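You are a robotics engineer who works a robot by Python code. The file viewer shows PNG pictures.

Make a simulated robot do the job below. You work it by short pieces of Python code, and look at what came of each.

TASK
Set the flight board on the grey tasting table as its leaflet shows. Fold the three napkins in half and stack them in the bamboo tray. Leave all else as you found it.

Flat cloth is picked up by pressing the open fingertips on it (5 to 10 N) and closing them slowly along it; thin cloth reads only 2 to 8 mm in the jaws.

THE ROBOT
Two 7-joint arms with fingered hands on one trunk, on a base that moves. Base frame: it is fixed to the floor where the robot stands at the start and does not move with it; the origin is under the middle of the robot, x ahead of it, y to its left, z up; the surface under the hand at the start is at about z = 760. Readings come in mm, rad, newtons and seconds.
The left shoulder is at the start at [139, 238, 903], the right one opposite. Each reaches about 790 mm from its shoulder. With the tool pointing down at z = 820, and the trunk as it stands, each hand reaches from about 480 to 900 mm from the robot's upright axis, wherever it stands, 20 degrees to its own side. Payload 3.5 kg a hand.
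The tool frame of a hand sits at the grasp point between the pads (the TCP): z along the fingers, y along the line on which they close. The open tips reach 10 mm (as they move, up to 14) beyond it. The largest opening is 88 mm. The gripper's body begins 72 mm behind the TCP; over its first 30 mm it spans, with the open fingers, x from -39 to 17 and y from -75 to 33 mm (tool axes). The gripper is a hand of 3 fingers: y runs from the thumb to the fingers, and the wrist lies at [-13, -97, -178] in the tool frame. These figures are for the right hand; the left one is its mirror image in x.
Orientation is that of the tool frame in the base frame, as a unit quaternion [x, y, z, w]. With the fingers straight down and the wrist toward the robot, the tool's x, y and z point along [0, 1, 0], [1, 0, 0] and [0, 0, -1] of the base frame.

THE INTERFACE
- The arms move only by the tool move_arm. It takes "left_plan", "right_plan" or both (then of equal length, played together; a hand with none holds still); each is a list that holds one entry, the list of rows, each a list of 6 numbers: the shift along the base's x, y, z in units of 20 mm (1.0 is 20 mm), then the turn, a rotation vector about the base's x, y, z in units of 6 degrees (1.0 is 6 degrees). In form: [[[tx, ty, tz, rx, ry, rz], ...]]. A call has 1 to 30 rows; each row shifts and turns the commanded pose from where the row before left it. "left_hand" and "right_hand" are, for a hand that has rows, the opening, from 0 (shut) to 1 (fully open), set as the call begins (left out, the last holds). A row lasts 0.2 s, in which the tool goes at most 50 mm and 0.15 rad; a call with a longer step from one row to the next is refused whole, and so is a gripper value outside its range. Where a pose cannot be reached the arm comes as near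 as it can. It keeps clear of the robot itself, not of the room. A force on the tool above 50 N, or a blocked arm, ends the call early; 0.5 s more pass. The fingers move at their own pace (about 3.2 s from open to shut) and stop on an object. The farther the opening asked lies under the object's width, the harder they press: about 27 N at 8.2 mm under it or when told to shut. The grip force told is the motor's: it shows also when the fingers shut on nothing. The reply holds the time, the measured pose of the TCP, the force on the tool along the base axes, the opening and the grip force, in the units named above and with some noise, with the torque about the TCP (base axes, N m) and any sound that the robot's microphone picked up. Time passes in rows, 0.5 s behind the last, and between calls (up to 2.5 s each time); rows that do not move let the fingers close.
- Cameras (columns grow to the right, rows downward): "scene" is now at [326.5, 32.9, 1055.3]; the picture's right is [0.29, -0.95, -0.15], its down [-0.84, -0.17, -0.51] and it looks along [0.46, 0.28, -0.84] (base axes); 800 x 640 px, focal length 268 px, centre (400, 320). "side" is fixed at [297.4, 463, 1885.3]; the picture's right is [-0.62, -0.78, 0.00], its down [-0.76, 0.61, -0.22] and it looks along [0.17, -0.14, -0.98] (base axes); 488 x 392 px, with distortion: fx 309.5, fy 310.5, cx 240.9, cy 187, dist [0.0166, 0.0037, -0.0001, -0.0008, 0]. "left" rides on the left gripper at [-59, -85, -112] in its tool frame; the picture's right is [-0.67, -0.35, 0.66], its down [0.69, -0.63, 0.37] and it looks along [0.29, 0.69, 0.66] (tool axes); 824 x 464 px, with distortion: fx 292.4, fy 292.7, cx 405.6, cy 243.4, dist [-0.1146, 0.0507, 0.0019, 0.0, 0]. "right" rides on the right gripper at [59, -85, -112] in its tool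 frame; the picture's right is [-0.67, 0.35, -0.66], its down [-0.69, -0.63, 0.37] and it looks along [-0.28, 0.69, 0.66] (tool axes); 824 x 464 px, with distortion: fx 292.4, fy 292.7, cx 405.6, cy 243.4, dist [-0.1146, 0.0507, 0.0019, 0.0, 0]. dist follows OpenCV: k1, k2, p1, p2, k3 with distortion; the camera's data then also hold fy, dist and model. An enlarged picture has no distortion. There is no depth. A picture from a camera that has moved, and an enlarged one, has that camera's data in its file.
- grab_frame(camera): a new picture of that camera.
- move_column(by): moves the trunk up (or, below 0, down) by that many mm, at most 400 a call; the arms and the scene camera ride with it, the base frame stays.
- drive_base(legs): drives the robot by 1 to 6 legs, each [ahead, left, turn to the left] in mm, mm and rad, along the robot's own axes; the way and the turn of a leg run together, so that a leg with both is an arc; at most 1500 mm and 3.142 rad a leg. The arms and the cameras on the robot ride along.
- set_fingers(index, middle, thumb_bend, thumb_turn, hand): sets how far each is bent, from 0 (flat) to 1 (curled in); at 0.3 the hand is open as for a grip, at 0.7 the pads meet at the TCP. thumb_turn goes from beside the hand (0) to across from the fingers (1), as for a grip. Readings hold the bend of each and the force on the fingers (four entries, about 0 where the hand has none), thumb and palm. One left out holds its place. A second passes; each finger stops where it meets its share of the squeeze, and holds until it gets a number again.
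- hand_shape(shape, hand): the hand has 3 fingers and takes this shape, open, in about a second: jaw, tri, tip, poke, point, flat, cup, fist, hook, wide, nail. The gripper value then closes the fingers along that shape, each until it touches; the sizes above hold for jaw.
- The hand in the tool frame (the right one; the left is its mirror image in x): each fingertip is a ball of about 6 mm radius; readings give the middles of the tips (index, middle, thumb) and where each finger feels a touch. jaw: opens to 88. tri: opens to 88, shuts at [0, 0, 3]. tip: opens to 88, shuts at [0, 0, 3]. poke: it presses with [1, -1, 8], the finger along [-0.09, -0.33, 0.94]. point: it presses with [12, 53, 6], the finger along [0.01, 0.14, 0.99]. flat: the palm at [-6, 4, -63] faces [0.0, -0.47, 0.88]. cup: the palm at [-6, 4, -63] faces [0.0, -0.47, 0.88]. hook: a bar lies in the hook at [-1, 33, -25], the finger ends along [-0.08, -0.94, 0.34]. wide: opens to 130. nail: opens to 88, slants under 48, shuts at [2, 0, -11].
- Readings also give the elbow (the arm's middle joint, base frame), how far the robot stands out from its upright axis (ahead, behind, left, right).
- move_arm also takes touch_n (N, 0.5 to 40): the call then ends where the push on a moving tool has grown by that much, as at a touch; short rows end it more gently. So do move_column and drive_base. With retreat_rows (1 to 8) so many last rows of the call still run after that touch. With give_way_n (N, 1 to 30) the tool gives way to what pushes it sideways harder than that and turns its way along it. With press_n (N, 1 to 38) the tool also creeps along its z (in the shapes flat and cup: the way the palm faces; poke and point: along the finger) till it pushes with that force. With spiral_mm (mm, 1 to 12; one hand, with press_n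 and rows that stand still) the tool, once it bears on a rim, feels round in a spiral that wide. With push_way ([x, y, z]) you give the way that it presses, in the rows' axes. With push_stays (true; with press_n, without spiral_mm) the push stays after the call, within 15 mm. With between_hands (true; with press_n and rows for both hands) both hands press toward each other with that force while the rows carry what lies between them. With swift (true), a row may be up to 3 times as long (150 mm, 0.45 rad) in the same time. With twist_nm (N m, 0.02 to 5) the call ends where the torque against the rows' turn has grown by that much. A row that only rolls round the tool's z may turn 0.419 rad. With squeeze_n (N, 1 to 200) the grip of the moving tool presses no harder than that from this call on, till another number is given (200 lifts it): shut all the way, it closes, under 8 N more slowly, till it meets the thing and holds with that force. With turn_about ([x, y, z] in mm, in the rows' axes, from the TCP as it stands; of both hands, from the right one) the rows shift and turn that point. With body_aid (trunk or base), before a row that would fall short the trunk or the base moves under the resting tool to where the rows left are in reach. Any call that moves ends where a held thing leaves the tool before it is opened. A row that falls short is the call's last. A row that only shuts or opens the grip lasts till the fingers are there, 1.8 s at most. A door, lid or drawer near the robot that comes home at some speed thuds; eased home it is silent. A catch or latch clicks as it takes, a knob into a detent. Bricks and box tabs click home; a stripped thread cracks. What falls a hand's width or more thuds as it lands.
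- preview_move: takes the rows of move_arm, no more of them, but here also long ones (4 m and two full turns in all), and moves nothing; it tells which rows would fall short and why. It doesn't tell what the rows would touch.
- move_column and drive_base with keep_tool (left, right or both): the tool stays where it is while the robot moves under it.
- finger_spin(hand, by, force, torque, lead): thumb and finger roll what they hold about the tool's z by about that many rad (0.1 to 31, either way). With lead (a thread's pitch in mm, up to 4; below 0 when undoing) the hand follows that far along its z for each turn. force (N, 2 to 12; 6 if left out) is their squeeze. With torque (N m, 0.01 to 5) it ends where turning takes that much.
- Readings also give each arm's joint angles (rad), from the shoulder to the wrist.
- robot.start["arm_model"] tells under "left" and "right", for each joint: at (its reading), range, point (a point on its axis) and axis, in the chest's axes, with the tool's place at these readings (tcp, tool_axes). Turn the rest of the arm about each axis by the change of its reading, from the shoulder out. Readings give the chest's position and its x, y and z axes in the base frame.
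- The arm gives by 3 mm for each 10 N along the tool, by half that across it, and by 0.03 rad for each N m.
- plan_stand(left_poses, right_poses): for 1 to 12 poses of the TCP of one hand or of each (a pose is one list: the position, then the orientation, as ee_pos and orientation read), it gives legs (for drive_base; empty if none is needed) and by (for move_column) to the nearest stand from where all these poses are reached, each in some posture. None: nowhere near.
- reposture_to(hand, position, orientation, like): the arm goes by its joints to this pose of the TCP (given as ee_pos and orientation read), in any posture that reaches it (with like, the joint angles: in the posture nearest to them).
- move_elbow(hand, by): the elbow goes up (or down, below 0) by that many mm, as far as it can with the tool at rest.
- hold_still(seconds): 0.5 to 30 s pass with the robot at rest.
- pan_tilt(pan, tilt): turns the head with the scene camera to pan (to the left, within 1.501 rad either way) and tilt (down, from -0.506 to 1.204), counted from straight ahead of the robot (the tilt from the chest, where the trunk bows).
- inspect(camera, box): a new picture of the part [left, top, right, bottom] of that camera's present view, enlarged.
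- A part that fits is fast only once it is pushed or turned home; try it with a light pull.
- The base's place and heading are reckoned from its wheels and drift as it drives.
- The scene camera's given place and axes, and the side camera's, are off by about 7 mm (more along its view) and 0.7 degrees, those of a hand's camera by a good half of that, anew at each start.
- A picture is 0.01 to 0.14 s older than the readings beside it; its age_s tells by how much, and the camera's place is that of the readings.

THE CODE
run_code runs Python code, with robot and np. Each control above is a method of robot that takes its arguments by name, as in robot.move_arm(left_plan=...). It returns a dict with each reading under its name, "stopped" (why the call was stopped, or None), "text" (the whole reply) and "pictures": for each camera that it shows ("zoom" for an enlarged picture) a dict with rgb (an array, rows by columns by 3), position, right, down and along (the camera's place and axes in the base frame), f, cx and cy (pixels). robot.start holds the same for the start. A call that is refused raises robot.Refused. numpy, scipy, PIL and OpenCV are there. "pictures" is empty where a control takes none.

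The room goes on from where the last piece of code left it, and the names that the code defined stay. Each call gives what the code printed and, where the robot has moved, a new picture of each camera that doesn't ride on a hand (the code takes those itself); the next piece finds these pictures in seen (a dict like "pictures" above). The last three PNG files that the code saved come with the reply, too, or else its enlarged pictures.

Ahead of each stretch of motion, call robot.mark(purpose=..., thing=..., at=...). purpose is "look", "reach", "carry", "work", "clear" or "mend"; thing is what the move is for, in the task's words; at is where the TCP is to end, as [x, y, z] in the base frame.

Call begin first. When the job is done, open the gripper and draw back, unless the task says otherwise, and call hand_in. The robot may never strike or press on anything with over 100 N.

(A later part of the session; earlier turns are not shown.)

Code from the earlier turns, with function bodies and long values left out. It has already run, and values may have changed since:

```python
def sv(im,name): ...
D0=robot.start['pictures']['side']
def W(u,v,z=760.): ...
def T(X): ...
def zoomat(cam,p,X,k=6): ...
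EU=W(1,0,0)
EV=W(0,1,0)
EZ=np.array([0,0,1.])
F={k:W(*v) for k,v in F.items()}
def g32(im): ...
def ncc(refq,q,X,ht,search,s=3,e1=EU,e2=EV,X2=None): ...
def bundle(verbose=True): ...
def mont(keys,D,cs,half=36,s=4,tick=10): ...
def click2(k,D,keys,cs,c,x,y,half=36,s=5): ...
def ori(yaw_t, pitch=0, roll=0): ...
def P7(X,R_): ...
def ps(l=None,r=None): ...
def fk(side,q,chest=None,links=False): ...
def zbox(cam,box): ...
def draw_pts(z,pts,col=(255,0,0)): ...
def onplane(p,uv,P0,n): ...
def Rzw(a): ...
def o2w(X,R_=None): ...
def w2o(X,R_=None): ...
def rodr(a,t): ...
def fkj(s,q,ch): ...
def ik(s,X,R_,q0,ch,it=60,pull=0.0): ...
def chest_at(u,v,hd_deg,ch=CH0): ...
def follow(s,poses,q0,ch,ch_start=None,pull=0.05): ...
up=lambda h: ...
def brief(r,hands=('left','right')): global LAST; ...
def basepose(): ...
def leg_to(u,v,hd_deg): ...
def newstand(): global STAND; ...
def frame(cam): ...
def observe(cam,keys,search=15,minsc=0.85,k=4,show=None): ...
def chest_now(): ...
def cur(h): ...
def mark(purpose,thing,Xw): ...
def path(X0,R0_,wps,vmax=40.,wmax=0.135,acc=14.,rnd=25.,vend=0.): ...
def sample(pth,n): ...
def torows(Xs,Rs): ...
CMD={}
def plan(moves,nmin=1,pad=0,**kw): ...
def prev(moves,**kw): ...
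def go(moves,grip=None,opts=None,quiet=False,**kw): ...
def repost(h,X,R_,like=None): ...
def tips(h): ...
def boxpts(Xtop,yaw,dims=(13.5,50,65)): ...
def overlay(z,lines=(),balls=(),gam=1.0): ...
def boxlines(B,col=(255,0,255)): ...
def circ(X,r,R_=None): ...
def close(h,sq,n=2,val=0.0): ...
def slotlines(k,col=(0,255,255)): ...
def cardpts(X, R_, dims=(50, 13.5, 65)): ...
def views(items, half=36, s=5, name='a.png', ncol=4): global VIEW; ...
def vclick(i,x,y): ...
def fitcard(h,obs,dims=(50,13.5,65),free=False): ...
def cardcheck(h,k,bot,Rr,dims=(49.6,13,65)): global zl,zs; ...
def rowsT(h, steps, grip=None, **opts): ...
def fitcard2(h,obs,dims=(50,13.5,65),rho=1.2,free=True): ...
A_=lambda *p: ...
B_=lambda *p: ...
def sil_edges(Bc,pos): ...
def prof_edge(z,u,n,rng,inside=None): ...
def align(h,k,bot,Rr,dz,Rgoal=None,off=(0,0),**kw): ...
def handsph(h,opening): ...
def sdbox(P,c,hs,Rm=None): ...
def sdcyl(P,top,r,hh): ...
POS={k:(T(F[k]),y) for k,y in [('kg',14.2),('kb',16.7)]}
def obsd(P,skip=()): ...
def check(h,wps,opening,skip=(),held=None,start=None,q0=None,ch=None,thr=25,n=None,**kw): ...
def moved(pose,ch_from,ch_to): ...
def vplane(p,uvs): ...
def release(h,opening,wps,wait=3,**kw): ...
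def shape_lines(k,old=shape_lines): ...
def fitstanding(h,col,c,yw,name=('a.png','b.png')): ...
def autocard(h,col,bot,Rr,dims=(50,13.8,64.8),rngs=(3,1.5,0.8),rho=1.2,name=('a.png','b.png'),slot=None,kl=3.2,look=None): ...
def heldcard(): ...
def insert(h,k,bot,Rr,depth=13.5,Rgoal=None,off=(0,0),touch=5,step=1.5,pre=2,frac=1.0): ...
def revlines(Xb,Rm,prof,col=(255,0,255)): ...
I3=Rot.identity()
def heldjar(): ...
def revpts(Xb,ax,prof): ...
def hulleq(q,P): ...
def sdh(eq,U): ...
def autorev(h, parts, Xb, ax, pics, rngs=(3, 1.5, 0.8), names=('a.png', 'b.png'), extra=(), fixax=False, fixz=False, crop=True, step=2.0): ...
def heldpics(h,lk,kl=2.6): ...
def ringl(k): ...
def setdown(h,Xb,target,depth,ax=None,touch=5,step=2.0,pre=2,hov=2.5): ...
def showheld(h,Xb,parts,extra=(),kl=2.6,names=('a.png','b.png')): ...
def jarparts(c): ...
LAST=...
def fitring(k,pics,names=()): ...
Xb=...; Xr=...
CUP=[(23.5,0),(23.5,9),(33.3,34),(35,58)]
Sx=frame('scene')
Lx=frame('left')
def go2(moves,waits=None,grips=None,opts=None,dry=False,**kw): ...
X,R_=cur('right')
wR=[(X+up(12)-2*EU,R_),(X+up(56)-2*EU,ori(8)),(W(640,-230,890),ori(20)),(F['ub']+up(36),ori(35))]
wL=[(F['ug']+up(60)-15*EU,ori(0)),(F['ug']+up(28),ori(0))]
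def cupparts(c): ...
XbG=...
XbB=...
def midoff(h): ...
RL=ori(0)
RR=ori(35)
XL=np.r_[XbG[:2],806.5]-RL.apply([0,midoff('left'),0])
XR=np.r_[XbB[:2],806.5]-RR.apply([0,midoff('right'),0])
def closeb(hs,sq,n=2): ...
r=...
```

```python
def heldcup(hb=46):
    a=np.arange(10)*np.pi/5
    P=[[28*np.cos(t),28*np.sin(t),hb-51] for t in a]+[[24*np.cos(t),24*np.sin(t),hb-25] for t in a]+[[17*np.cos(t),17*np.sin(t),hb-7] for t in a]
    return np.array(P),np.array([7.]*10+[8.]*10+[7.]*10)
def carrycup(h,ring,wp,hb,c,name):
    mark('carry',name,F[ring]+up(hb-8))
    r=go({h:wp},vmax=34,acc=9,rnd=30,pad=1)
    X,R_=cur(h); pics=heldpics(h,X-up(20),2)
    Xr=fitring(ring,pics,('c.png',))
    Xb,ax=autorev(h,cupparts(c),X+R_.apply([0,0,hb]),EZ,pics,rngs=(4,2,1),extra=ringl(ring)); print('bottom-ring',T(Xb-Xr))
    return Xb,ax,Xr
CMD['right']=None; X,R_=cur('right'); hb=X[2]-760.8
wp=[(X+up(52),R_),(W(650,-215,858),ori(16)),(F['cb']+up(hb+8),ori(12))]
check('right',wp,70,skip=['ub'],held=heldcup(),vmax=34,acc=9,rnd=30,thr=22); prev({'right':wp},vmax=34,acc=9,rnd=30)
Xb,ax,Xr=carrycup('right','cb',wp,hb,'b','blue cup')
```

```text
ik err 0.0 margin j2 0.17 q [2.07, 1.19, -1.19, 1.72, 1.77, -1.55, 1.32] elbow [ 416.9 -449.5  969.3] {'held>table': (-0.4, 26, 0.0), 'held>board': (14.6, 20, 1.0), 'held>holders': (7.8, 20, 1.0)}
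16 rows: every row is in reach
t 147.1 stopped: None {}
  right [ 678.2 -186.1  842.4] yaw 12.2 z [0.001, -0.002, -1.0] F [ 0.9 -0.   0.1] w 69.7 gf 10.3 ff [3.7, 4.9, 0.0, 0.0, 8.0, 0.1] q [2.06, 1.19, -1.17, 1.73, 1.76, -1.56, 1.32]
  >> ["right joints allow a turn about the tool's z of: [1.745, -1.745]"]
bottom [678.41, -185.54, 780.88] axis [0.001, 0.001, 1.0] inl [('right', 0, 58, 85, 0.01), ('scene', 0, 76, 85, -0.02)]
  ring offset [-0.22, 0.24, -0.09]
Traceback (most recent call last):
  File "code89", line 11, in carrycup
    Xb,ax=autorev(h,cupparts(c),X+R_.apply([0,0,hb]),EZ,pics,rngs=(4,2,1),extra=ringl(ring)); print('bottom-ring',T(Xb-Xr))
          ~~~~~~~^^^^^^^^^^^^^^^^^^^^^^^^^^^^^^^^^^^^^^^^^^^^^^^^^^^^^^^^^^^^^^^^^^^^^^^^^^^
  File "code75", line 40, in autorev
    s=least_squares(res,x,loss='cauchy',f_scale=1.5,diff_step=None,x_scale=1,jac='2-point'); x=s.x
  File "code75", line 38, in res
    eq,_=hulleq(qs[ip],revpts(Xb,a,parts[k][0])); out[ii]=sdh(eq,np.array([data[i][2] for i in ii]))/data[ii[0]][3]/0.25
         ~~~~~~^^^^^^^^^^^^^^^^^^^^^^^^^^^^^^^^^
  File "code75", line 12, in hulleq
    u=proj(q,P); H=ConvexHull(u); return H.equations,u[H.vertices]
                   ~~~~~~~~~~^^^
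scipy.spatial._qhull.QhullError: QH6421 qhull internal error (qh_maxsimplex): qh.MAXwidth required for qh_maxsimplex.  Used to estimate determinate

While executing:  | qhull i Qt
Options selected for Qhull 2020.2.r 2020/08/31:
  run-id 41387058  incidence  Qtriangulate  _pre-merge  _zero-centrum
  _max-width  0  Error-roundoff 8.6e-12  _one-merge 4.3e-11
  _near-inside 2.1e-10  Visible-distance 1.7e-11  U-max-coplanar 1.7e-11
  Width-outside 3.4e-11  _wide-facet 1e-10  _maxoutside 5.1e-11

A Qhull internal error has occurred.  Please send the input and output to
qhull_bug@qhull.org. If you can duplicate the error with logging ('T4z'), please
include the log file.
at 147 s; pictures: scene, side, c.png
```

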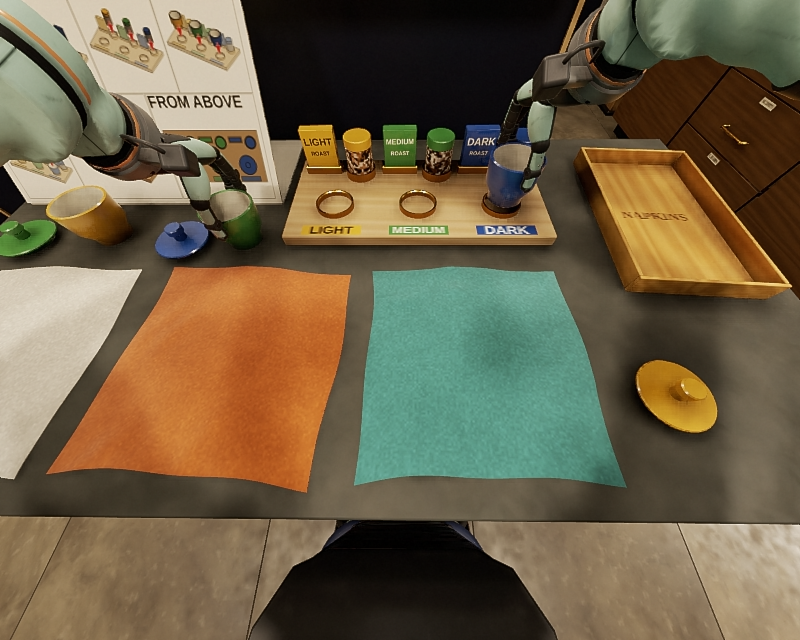

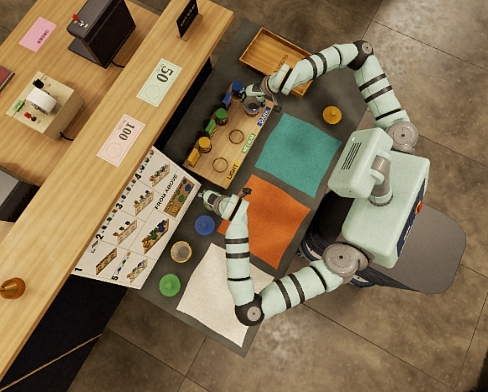

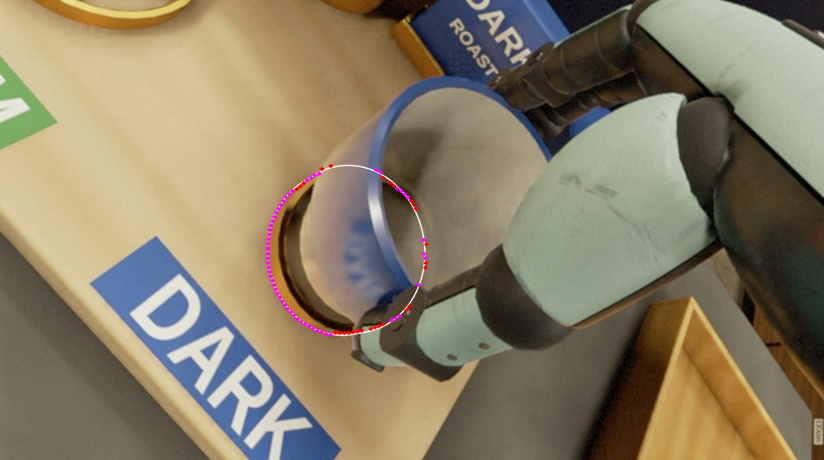

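```python
import scipy.optimize as _so
def least_squares(fun,x0,**kw):
    x0=np.array(x0,float)
    if len(x0) in(5,6):
        kw.pop('diff_step',None); kw.pop('jac',None); kw.pop('x_scale',None)
        s=_so.least_squares(lambda d:fun(x0+d-1.0),np.ones(len(x0)),diff_step=1e-3,bounds=(-19,21),**kw); s.x=x0+s.x-1.0; return s
    return _so.least_squares(fun,x0,**kw)
X,R_=cur('right'); pics=heldpics('right',X-up(20),2)
Xr=fitring('cb',pics)
Xb,ax=autorev('right',cupparts('b'),X+R_.apply([0,1,hb]),EZ,pics,rngs=(4,2,1),extra=ringl('cb')); print('bottom-ring',T(Xb-Xr))
```

```text
bottom [678.38, -185.54, 780.84] axis [0.003, -0.0, 1.0] inl [('right', 0, 63, 86, -0.0), ('scene', 0, 76, 87, -0.02)]
  ring offset [-0.24, 0.25, -0.14]
bottom [675.84, -185.43, 795.95] axis [0.071, -0.011, 0.997] inl [('right', 0, 35, 65, 0.05), ('right', 1, 23, 25, 0.0), ('scene', 0, 54, 97, -0.0), ('scene', 1, 31, 34, -0.03)]
bottom-ring [-2.5  0.1  7.3]
at 147 s; pictures: a.png, b.png
```

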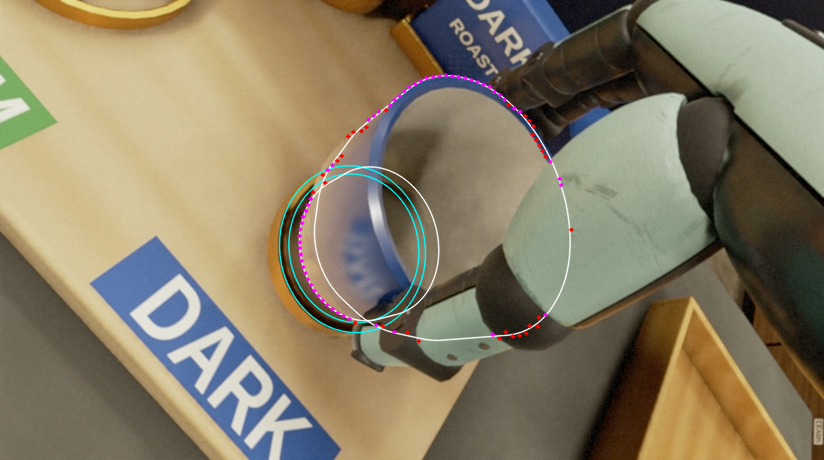

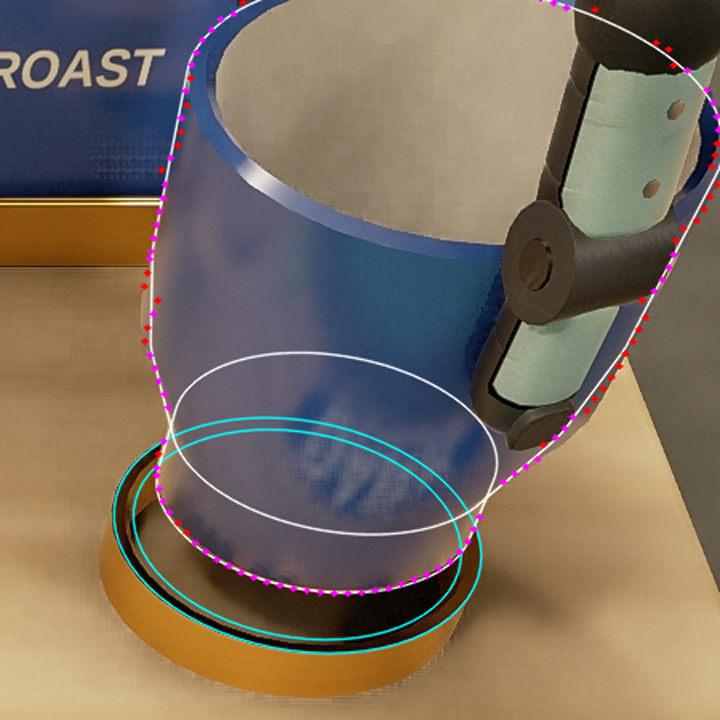

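```python
def cupparts(c): return [([(24,10),(32.2,27),(35,57),(34.3,58)],None),([(23,0),(23.6,0.6),(23.6,10)],None)]
Xb2=setdown('right',Xb,Xr,10.5,ax=ax,pre=3)
X,R_=cur('right'); Xb3,ax3=autorev('right',cupparts('b')[:1],Xb2,EZ,heldpics('right',X-up(20),2),rngs=(3,1.5,1))
```

```text
t 149.8 stopped: stopped in row 10 (right hand): the force on the tool changed by as much as was asked; the commanded pose now lies on the row's line, as far along as the tool got {}
  right [ 677.2 -185.3  827.8] yaw 12.1 z [0.073, -0.012, -0.997] F [ 1.9 -0.7  0.7] w 68.5 gf 10.3 ff [3.9, 5.1, 0.1, 0.0, 8.1, 0.0] q [2.02, 1.21, -1.17, 1.81, 1.63, -1.51, 1.37]
  bottom-rim [-0.2  0.4 -7.3]
bottom [670.98, -183.43, 785.2] axis [0.079, -0.027, 0.997] inl [('right', 0, 52, 87, -0.2), ('scene', 0, 64, 127, 0.05)]
at 150 s; pictures: scene, side, a.png, b.png
```

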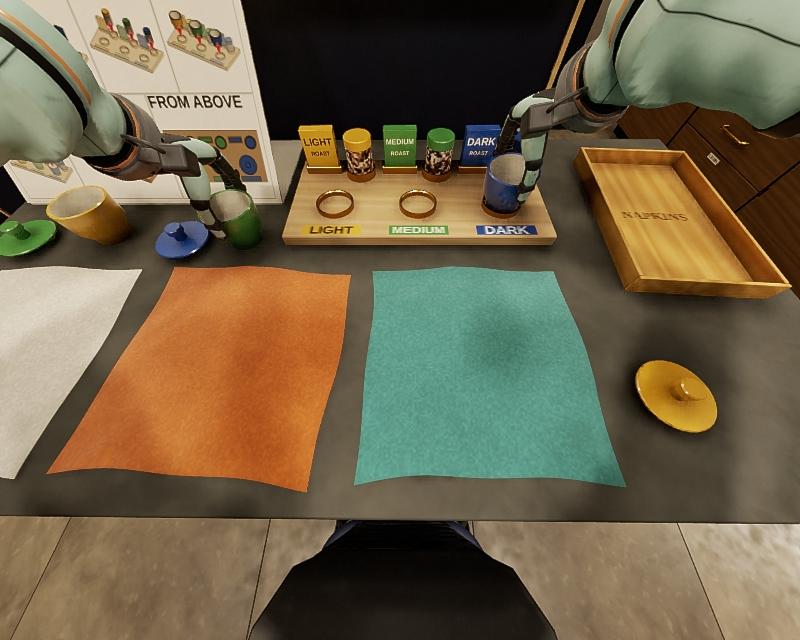

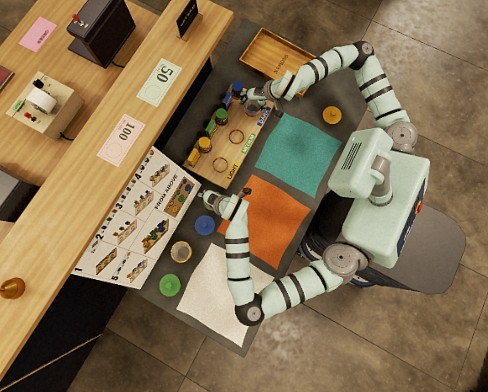

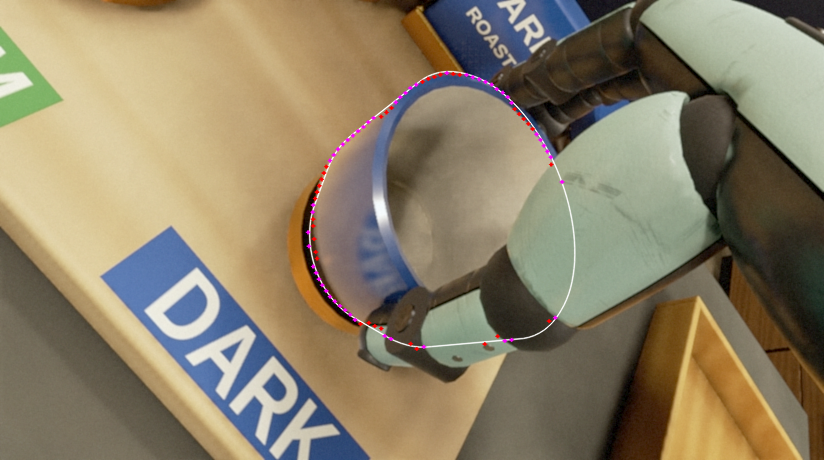

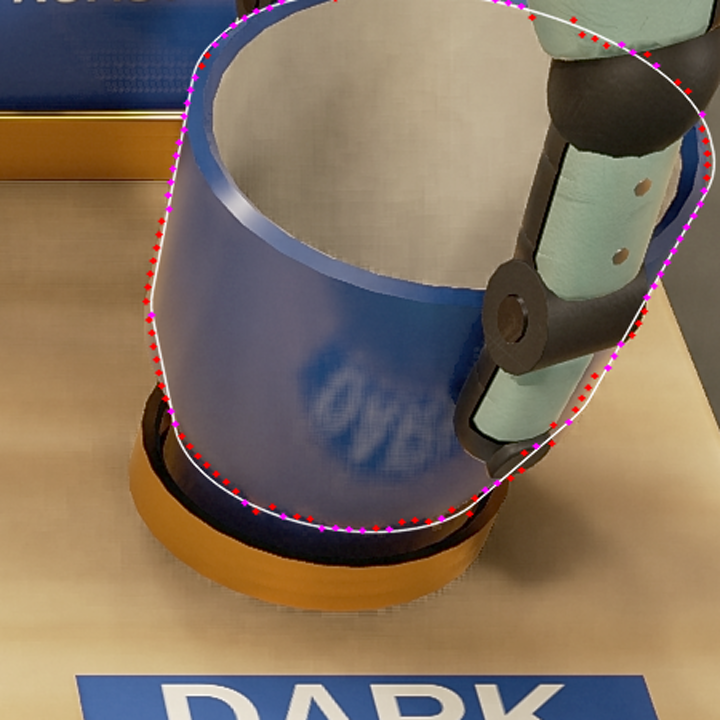

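```python
POS['ub']=(T(F['cb'])+up(50.5),0)
CMD.clear(); X,R_=cur('right'); XL,RL=cur('left'); hb=XL[2]-760.8
wR=[(X+up(10)+1*EU,R_),(X+up(42),ori(12)),(W(560,-270,880),ori(35)),(F['ly']+up(50),ori(72))]
wL=[(XL+up(48),RL),(W(665,20,858),ori(3)),(F['cg']+up(hb+8),ori(6))]
check('right',wR,85,thr=22); check('left',wL,70,skip=['ug'],held=heldcup(),thr=22)
go2({'right':wR,'left':wL},waits={'right':3,'left':2},dry=True,vmax=36,acc=10)
mark('carry','green cup',F['cg']+up(hb-8))
r=go2({'right':wR,'left':wL},waits={'right':3,'left':2},grips={'right':88},vmax=36,acc=10)
def meascup(h,ring,hb,c):
    X,R_=cur(h); pics=heldpics(h,X-up(20),2)
    Xr=fitring(ring,pics)
    Xb,ax=autorev(h,cupparts(c),X+R_.apply([0,0,hb]),EZ,pics,rngs=(5,3,1.5,1),extra=ringl(ring)); print('bottom-ring',T(Xb-Xr))
    return Xb,ax,Xr
Xb,ax,Xr=meascup('left','cg',hb,'g')
sv(overlay(zoomat('scene',frame('scene'),F['cb']+up(25),6),[(circ(F['cb']+up(50.3),35),(255,0,255))],(),0.8),'c.png')
```

```text
ik err 0.0 margin j5 0.04 q [1.96, 2.27, -1.2, 2.36, 2.82, -1.3, -0.39] elbow [ 131.4 -561.  1000. ] {'jb': (17.6, 6, 0.0), 'ub': (4.9, 11, 0.04)}
 ik err 0.0 margin j4 0.5 q [2.23, 0.63, -1.25, 1.4, 1.75, -1.91, 1.95] elbow [465.3 201.3 976.7] {'held>table': (-0.3, 27, 0.0), 'held>board': (14.7, 20, 1.0), 'held>holders': (7.9, 20, 1.0)}
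17 rows: every row is in reach
t 156.4 stopped: None {}
  right [ 400.5 -322.5  841. ] yaw 71.9 z [0.001, 0.002, -1.0] F [2.3 0.3 0.7] w 80.4 gf 0.0 ff [0.0, 0.0, 0.1, 0.0, 0.0, 0.0] q [1.88, 2.29, -1.13, 2.38, 2.83, -1.26, -0.42]
  left [677.1 -61.9 842.3] yaw 5.8 z [0.0, 0.003, -1.0] F [-0.3  1.4 -1.6] w 62.9 gf 9.7 ff [6.1, 3.4, 0.1, 0.0, 9.0, 0.1] q [2.2, 0.62, -1.2, 1.4, 1.73, -1.96, 1.95]
bottom [677.2, -60.65, 780.81] axis [-0.002, -0.001, 1.0] inl [('left', 0, 65, 91, -0.03), ('scene', 0, 75, 79, -0.02)]
  ring offset [-0.02, 0.11, -0.19]
bottom [677.63, -60.68, 796.6] axis [-0.003, -0.0, 1.0] inl [('left', 0, 37, 64, 0.29), ('left', 1, 21, 22, 0.03), ('scene', 0, 65, 91, 0.17), ('scene', 1, 32, 32, 0.05)]
bottom-ring [ 0.4 -0.   8. ]
at 161 s; pictures: scene, side, a.png, b.png, c.png
```

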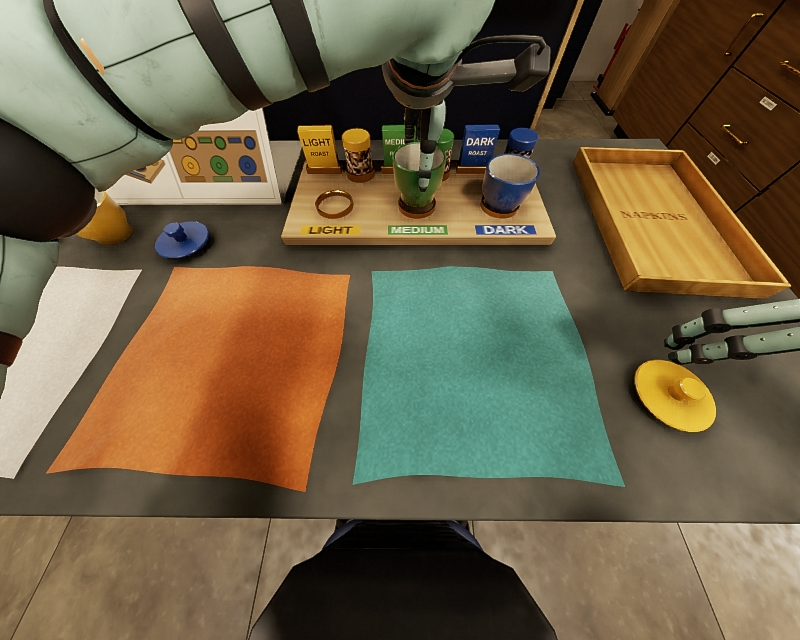

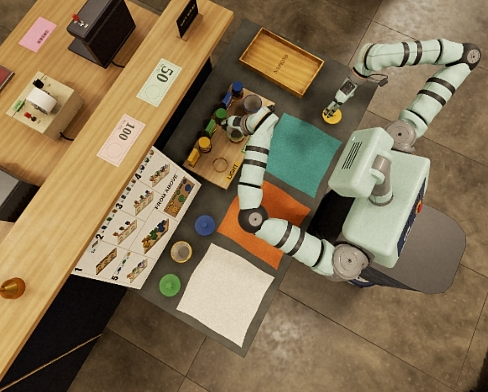

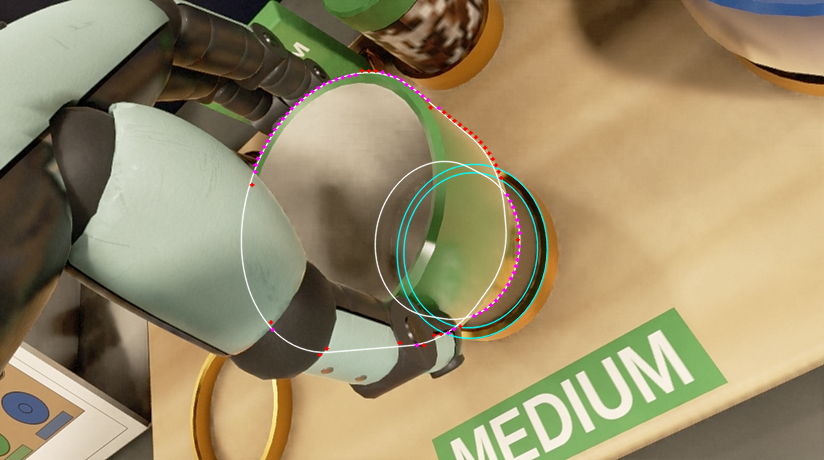

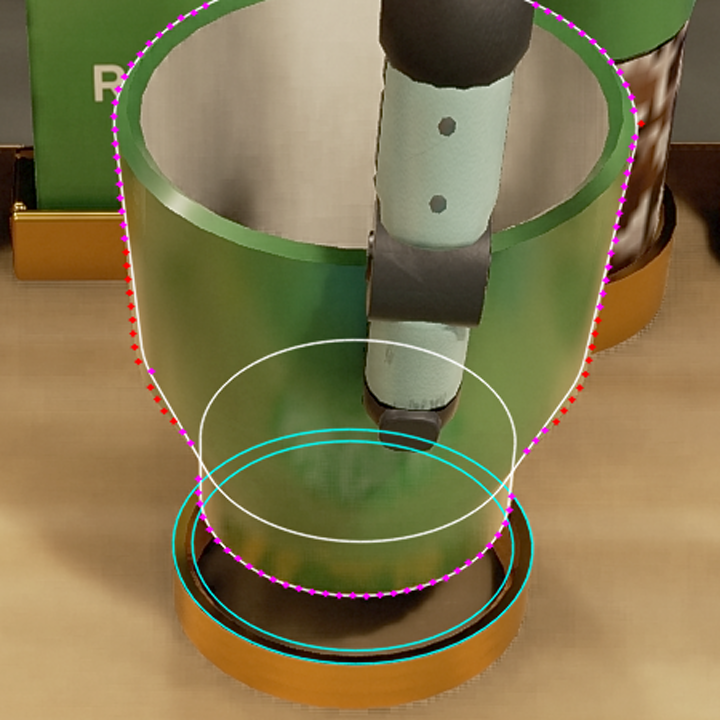

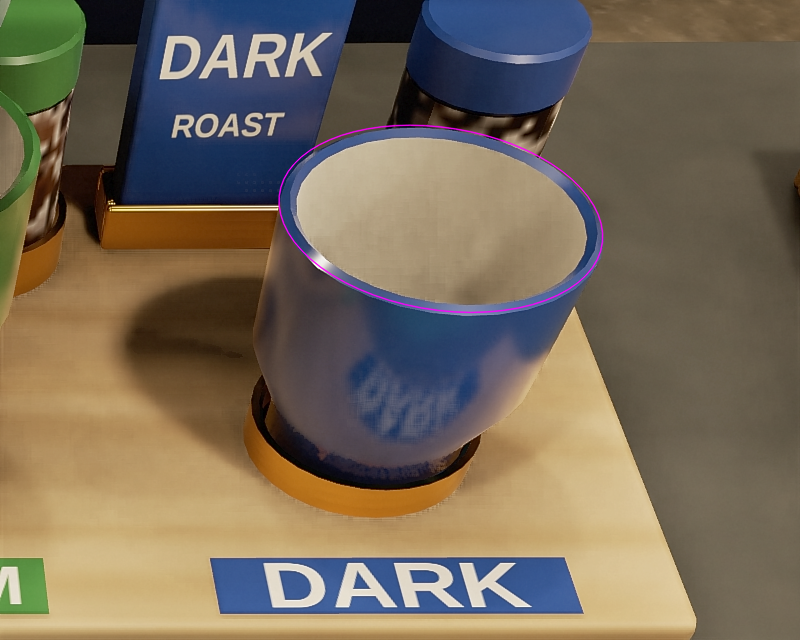

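```python
def cupparts(c): return [([(24,10),(32.9,26.5),(35,57),(34.3,58)],None),([(23,0),(23.6,0.6),(23.6,10)],None)]
Xb2=setdown('left',Xb,Xr,10.5,pre=2)
if (Xb2-Xr)[2]<-6:
    POS['ug']=(T(F['cg'])+up(50.5),0)
    X,R_=cur('left'); CMD['left']=None
    wL=[(X+up(10)+1*EU,R_),(X+up(44),ori(6)),(W(635,250,872),ori(10)),(F['uy']+up(30),ori(12))]
    check('left',wL,85,thr=22); prev({'left':wL})
    mark('reach','yellow cup',F['uy']-up(12))
    r=release('left',88,wL,wait=3)
    XbY,_=autorev('left',cupparts('y'),F['uy']-up(58.3),EZ,heldpics('left',F['uy']-up(25),1.7),rngs=(4,2,1),fixax=True,fixz=True); print(LAST['left_fingertips'])
```

```text
t 165.7 stopped: stopped in row 9 (left hand): the force on the tool changed by as much as was asked; the commanded pose now lies on the row's line, as far along as the tool got {}
  left [676.7 -61.7 826.6] yaw 5.8 z [0.002, 0.004, -1.0] F [-0.1 -0.1  0.9] w 62.9 gf 9.4 ff [6.0, 3.3, 0.0, 0.0, 9.0, 0.1] q [2.17, 0.62, -1.21, 1.42, 1.7, -1.94, 1.96]
  bottom-rim [ 0.   0.2 -7.7]
 ik err 0.0 margin j4 0.65 q [1.76, 1.79, -1.03, 1.68, 1.87, -1.41, 1.02] elbow [258.5 465.  977.5] {'jg': (15.6, 1, 0.03), 'ug': (3.6, 11, 0.0)}
16 rows: every row is in reach
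t 172.5 stopped: None {}
  left [632.3 399.5 848.6] yaw 12.3 z [-0.004, -0.001, -1.0] F [-0.   0.2 -0.4] w 87.6 gf 0.1 ff [0.0, 0.0, 0.0, 0.0, 0.0, 0.0] q [1.66, 1.77, -0.91, 1.68, 1.87, -1.44, 1.04]
bottom [632.58, 399.38, 761.03] axis [-0.001, 0.0, 1.0] inl [('left', 0, 67, 108, 0.15), ('scene', 0, 108, 123, -0.02), ('scene', 1, 39, 39, 0.08)]
[[-5.5, 49.4, 2.0], [9.7, 50.1, 3.5], [-0.1, -50.0, 0.9]]
at 175 s; pictures: scene, side, a.png, b.png
```

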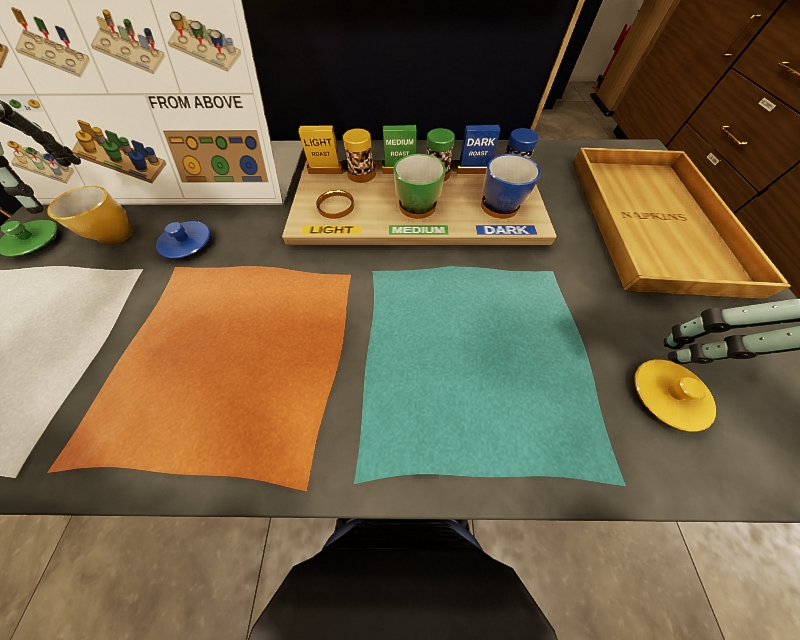

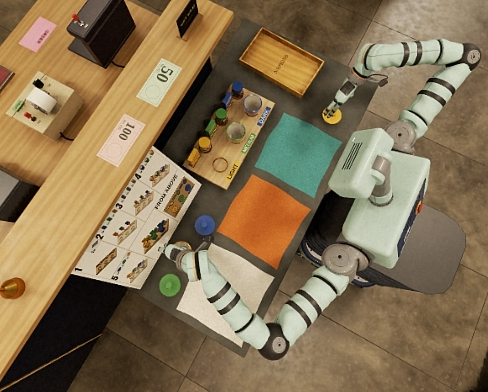

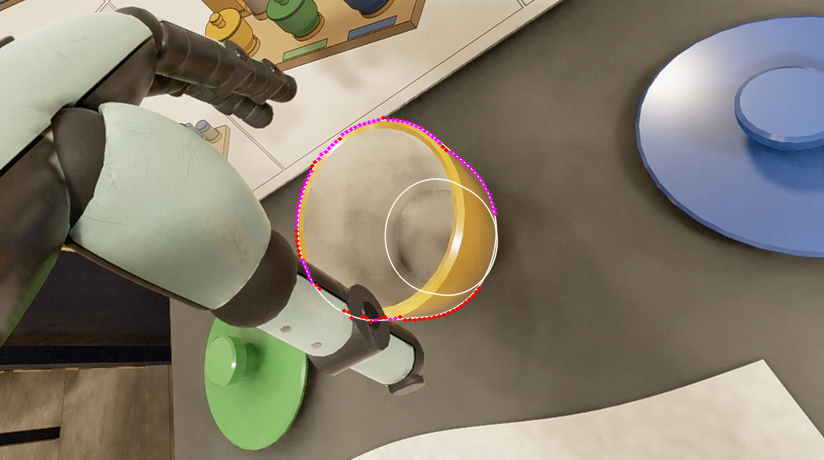

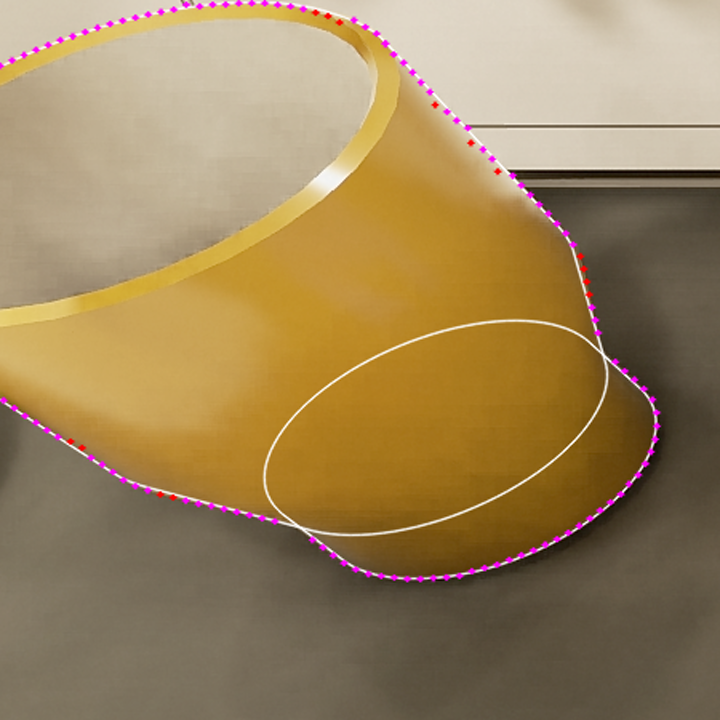

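```python
LID=[(30,0),(36,7),(36,11),(8,13),(8,22),(10.7,22),(10.7,31)]
pr=heldpics('right',F['ly']-up(15),2.2)
sv(overlay(pr[0],revlines(F['ly']-up(30.7),I3,LID),[],0.7),'a.png'); sv(overlay(pr[1],revlines(F['ly']-up(30.7),I3,LID),[],0.7),'b.png')
sv(overlay(zoomat('scene',frame('scene'),F['lb']-up(15),6),revlines(F['lb']-up(30.7),I3,LID),[],0.6),'c.png')
```

```text
at 181 s; pictures: a.png, b.png, c.png
```

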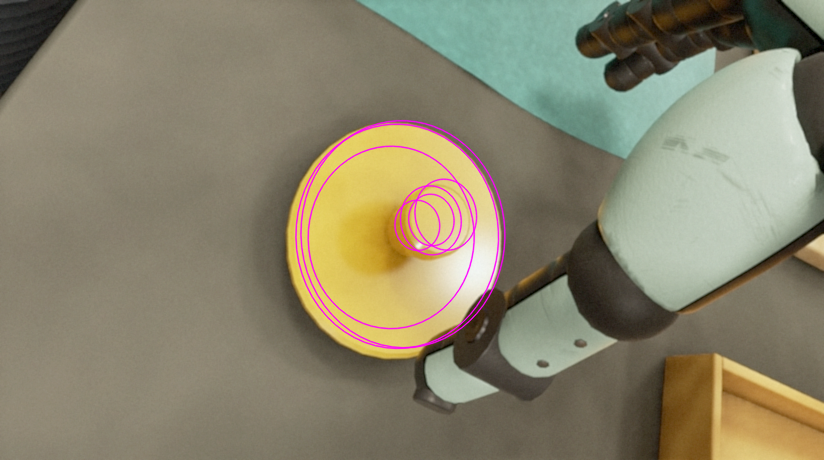

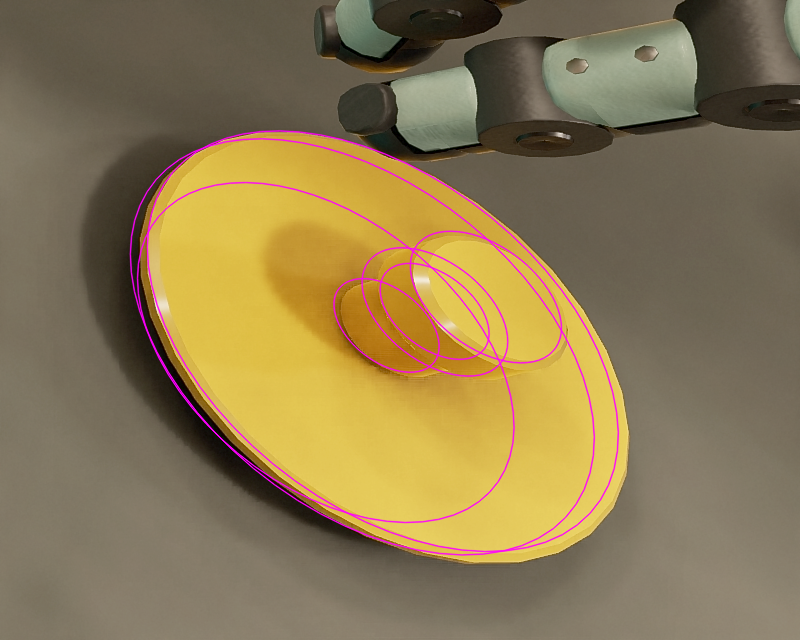

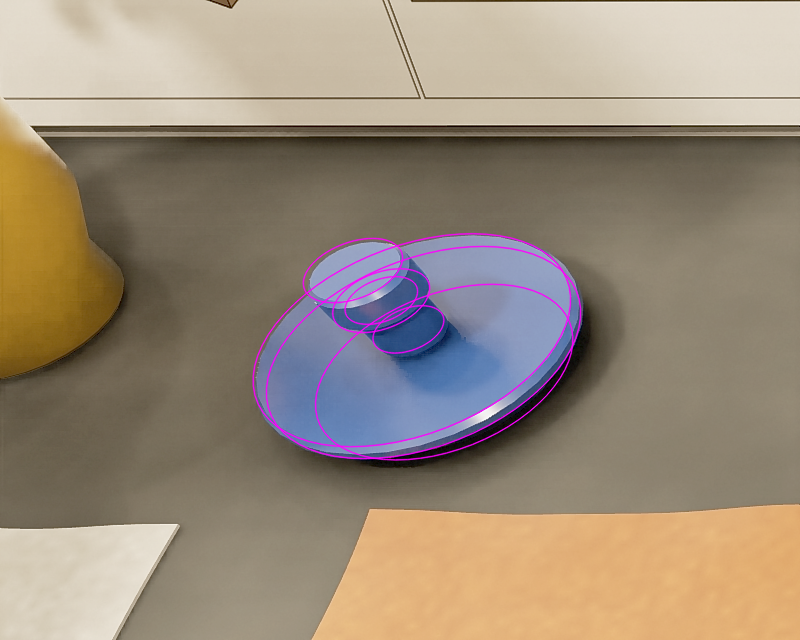

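```python
def lidparts(c,plug=False):
    p=[([(36,8),(36.6,8.6),(36.6,10),(35.8,10.8)],None),([(10.8,22),(10.8,30),(10,30.8)],None)]
    return p+([([(29.5,0),(30,0.6),(30,8)],None)] if plug else [])
XlY,_=autorev('right',lidparts('y'),F['ly']-up(30.7)-2*EV,EZ,pr[:1],rngs=(4,2,1),fixax=True,fixz=True,names=('a.png',))
CMD.clear(); RL=ori(12); RR=ori(72)
XL=np.r_[XbY[:2],806.5]-RL.apply([0,midoff('left'),0]); XR=np.r_[XlY[:2],789.3]+RR.apply([1,1.5,0])
mv={'left':[(XL+up(24),RL),(XL,RL)],'right':[(XR+up(30),RR),(XR,RR)]}
go2(mv,vmax=10,acc=5,rnd=8,dry=True)
r=go2(mv,grips={'right':38},vmax=10,acc=5,rnd=8)
showheld('right',XlY,lidparts('y'),kl=2,names=('b.png',))
```

```text
bottom [398.22, -324.56, 762.48] axis [0.001, 0.001, 1.0] inl [('right', 0, 98, 111, 0.01)]
7 rows: every row is in reach
t 185.5 stopped: None {}
  left [632.8 398.3 806.3] yaw 11.7 z [0.001, -0.002, -1.0] F [0.5 0.3 0. ] w 87.6 gf 0.0 ff [0.1, 0.0, 0.0, 0.1, 0.1, 0.0] q [1.56, 1.79, -0.94, 1.73, 1.78, -1.28, 1.03]
  right [ 397.4 -323.2  788.6] yaw 71.9 z [0.001, 0.002, -1.0] F [0.9 1.1 1. ] w 38.2 gf 0.0 ff [0.0, 0.0, 0.0, 0.1, 0.0, 0.1] q [1.81, 2.3, -1.28, 2.45, 2.68, -1.07, -0.58]
at 186 s; pictures: scene, side, a.png, b.png
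```

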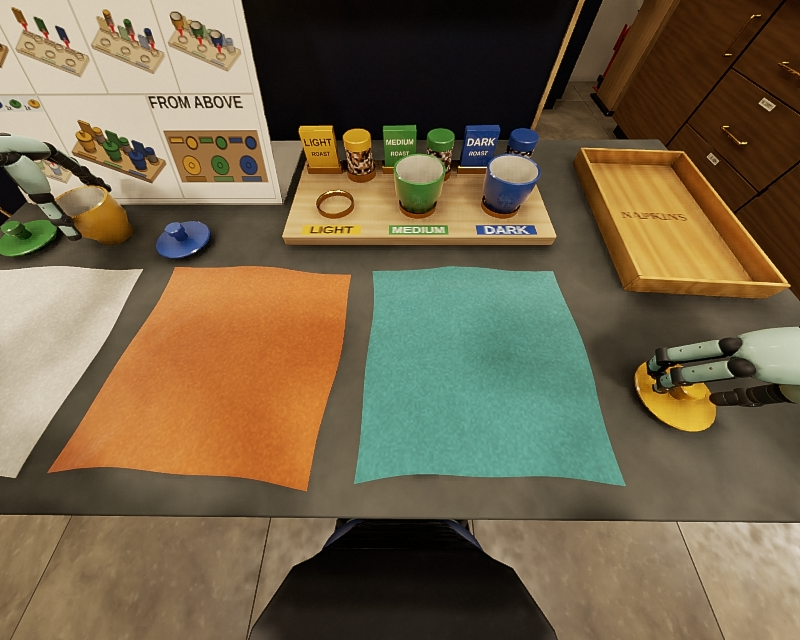

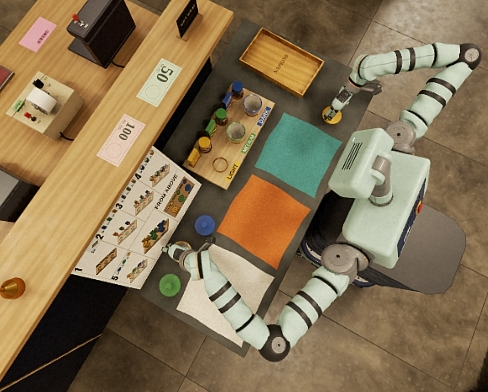

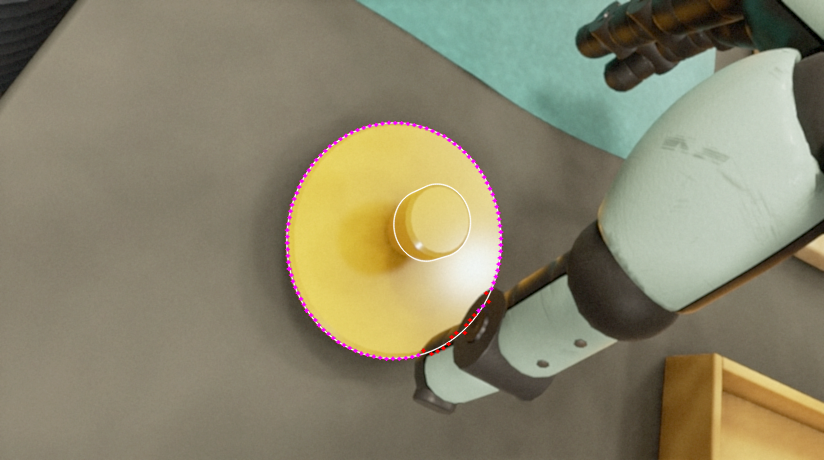

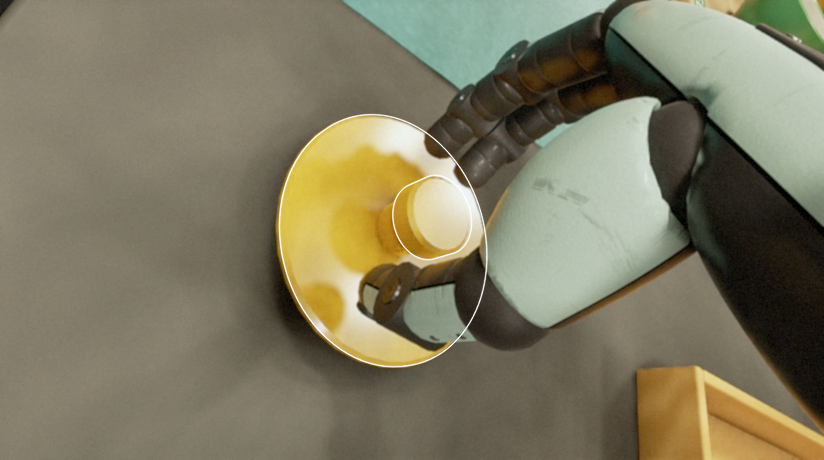

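```python
r=closeb(['left','right'],10,n=3)
CMD.clear(); X,R_=cur('left'); hb=X[2]-760.8
wL=[(X+up(50),R_),(W(655,130,858),ori(10)),(F['cy']+up(hb+8),ori(8))]
check('left',wL,70,skip=['uy'],held=heldcup(),thr=22,vmax=34,acc=9,rnd=30); prev({'left':wL},vmax=34,acc=9,rnd=30)
if 55<r['left_gripper_width']<72:
    mark('carry','yellow cup',F['cy']+up(hb-8))
    r=go({'left':wL},vmax=34,acc=9,rnd=30,pad=1)
    Xb,ax,Xr=meascup('left','cy',hb,'y')
```

```text
t 187.5 stopped: None {}
  left [632.8 398.2 806.2] yaw 11.7 z [0.001, -0.002, -1.0] F [0.5 0.2 0. ] w 62.7 gf 9.9 ff [6.3, 3.4, 0.0, 0.0, 9.1, 0.0] q [1.56, 1.79, -0.94, 1.73, 1.78, -1.28, 1.03]
  right [ 397.4 -323.3  788.6] yaw 71.9 z [0.001, 0.002, -1.0] F [1.  1.2 0.9] w 15.7 gf 7.9 ff [4.7, 1.8, 0.0, 0.0, 6.3, 0.1] q [1.81, 2.3, -1.28, 2.45, 2.68, -1.07, -0.58]
   [[-5.3, 36.5, 2.6], [8.2, 37.7, 3.4], [-0.8, -35.2, 3.3]]
   [[4.7, 10.7, 2.7], [-9.9, 12.7, 2.6], [-0.3, -16.1, 2.1]]
 ik err 0.0 margin j4 0.67 q [2.11, 0.98, -1.18, 1.66, 1.76, -1.9, 1.87] elbow [439.8 309.  966.9] {'held>table': (-0.8, 29, 0.0), 'held>board': (14.2, 20, 1.0), 'held>lb': (19.3, 27, 0.42), 'held>holders': (7.4, 20, 1.0)}
15 rows: every row is in reach
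t 191.6 stopped: None {}
  left [675.1  64.9 841.9] yaw 8.4 z [0.004, -0.002, -1.0] F [ 0.4  0.3 -1.3] w 60.8 gf 10.0 ff [6.5, 2.6, 0.0, 0.2, 9.0, 0.0] q [2.06, 0.97, -1.12, 1.68, 1.75, -1.94, 1.89]
  >> ["left joints allow a turn about the tool's z of: [2.269, -1.396]"]
bottom [675.84, 64.21, 780.76] axis [0.0, -0.0, 1.0] inl [('left', 0, 73, 91, -0.05), ('scene', 0, 72, 80, -0.02)]
  ring offset [-0.04, 0.24, -0.26]
bottom [675.21, 65.54, 797.16] axis [-0.001, 0.003, 1.0] inl [('left', 0, 52, 65, 0.09), ('left', 1, 19, 19, 0.02), ('scene', 0, 87, 99, -0.04), ('scene', 1, 32, 32, 0.04)]
bottom-ring [-0.6  1.3  8.6]
at 192 s; pictures: scene, side, a.png, b.png
```

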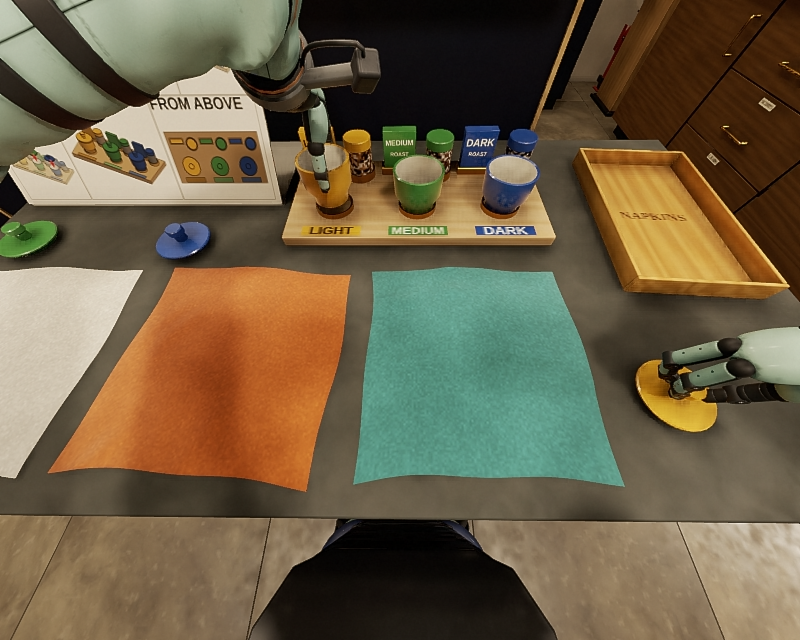

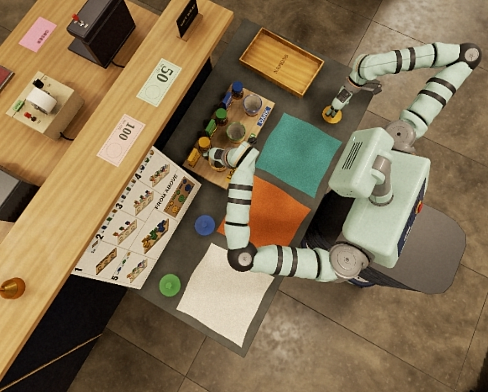

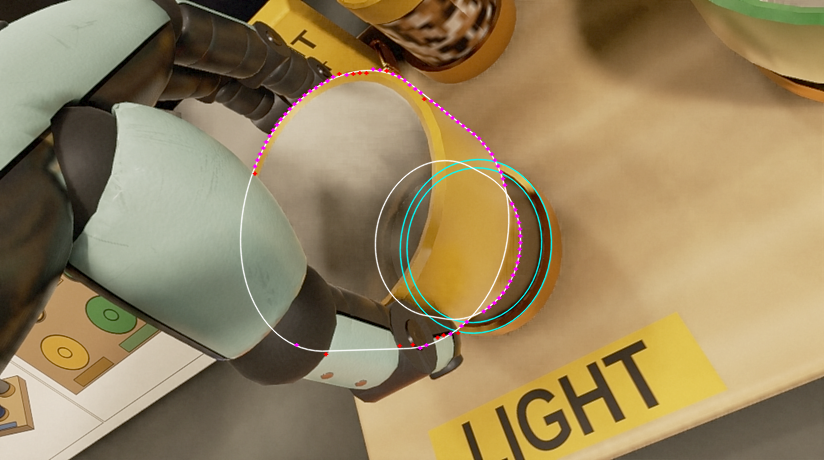

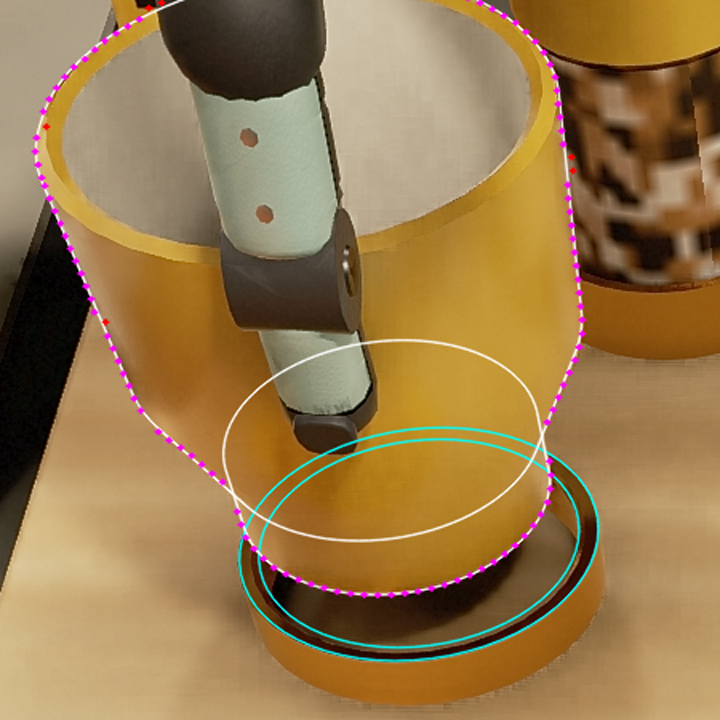

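```python
Xb2=setdown('left',Xb,Xr,10.5,pre=2)
POS['uy']=(T(F['cy'])+up(50.5),0)
def heldlid(hb=28):
    a=np.arange(12)*np.pi/6
    return np.array([[31*np.cos(t),31*np.sin(t),hb-9] for t in a]+[[26*np.cos(t),26*np.sin(t),hb-4] for t in a]),np.array([6.]*12+[4.]*12)
if (Xb2-Xr)[2]<-6:
    CMD.clear(); X,R_=cur('left'); XR,RR=cur('right'); hbl=XR[2]-761
    wL=[(X+up(10)+1*EU,R_),(X+up(44),ori(8)),(W(625,380,868),ori(12)),(F['lg']+up(42),ori(18))]
    wR=[(XR+up(50),RR),(W(540,-130,885),ori(52)),(W(640,30,884),ori(38)),(F['cy']+up(50.5+hbl+10),ori(35))]
    check('left',wL,85,thr=22); check('right',wR,20,skip=['ly'],held=heldlid(),thr=25,vmax=36,acc=10)
    go2({'right':wR,'left':wL},waits={'right':3,'left':3},dry=True,vmax=36,acc=10)
```

```text
t 194.1 stopped: stopped in row 9 (left hand): the force on the tool changed by as much as was asked; the commanded pose now lies on the row's line, as far along as the tool got {}
  left [676.   64.1 825.9] yaw 8.4 z [0.004, -0.002, -1.0] F [-0.1  0.1  1.4] w 60.1 gf 9.7 ff [6.4, 2.8, 0.0, 0.0, 9.0, 0.0] q [2.03, 0.97, -1.13, 1.69, 1.71, -1.92, 1.89]
  bottom-rim [ 0.2  0.5 -7.4]
 ik err 0.0 margin j2 0.68 q [1.62, 1.88, -1.05, 1.44, 1.95, -1.24, 0.72] elbow [231.7 471.5 981.5] {'jy': (16.8, 1, 0.03), 'uy': (2.8, 11, 0.0)}
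 ik err 0.0 margin j5 0.08 q [2.26, 0.51, -1.16, 1.14, 1.8, -1.52, 1.02] elbow [ 468.4 -249.2  981.1] {'table': (17.5, 0, 0.0), 'held>table': (-0.6, 21, 0.0), 'held>uy': (9.5, 12, 1.0), 'held>ug': (24.0, 5, 0.74)}
22 rows: every row is in reach
at 194 s; pictures: scene, side
```

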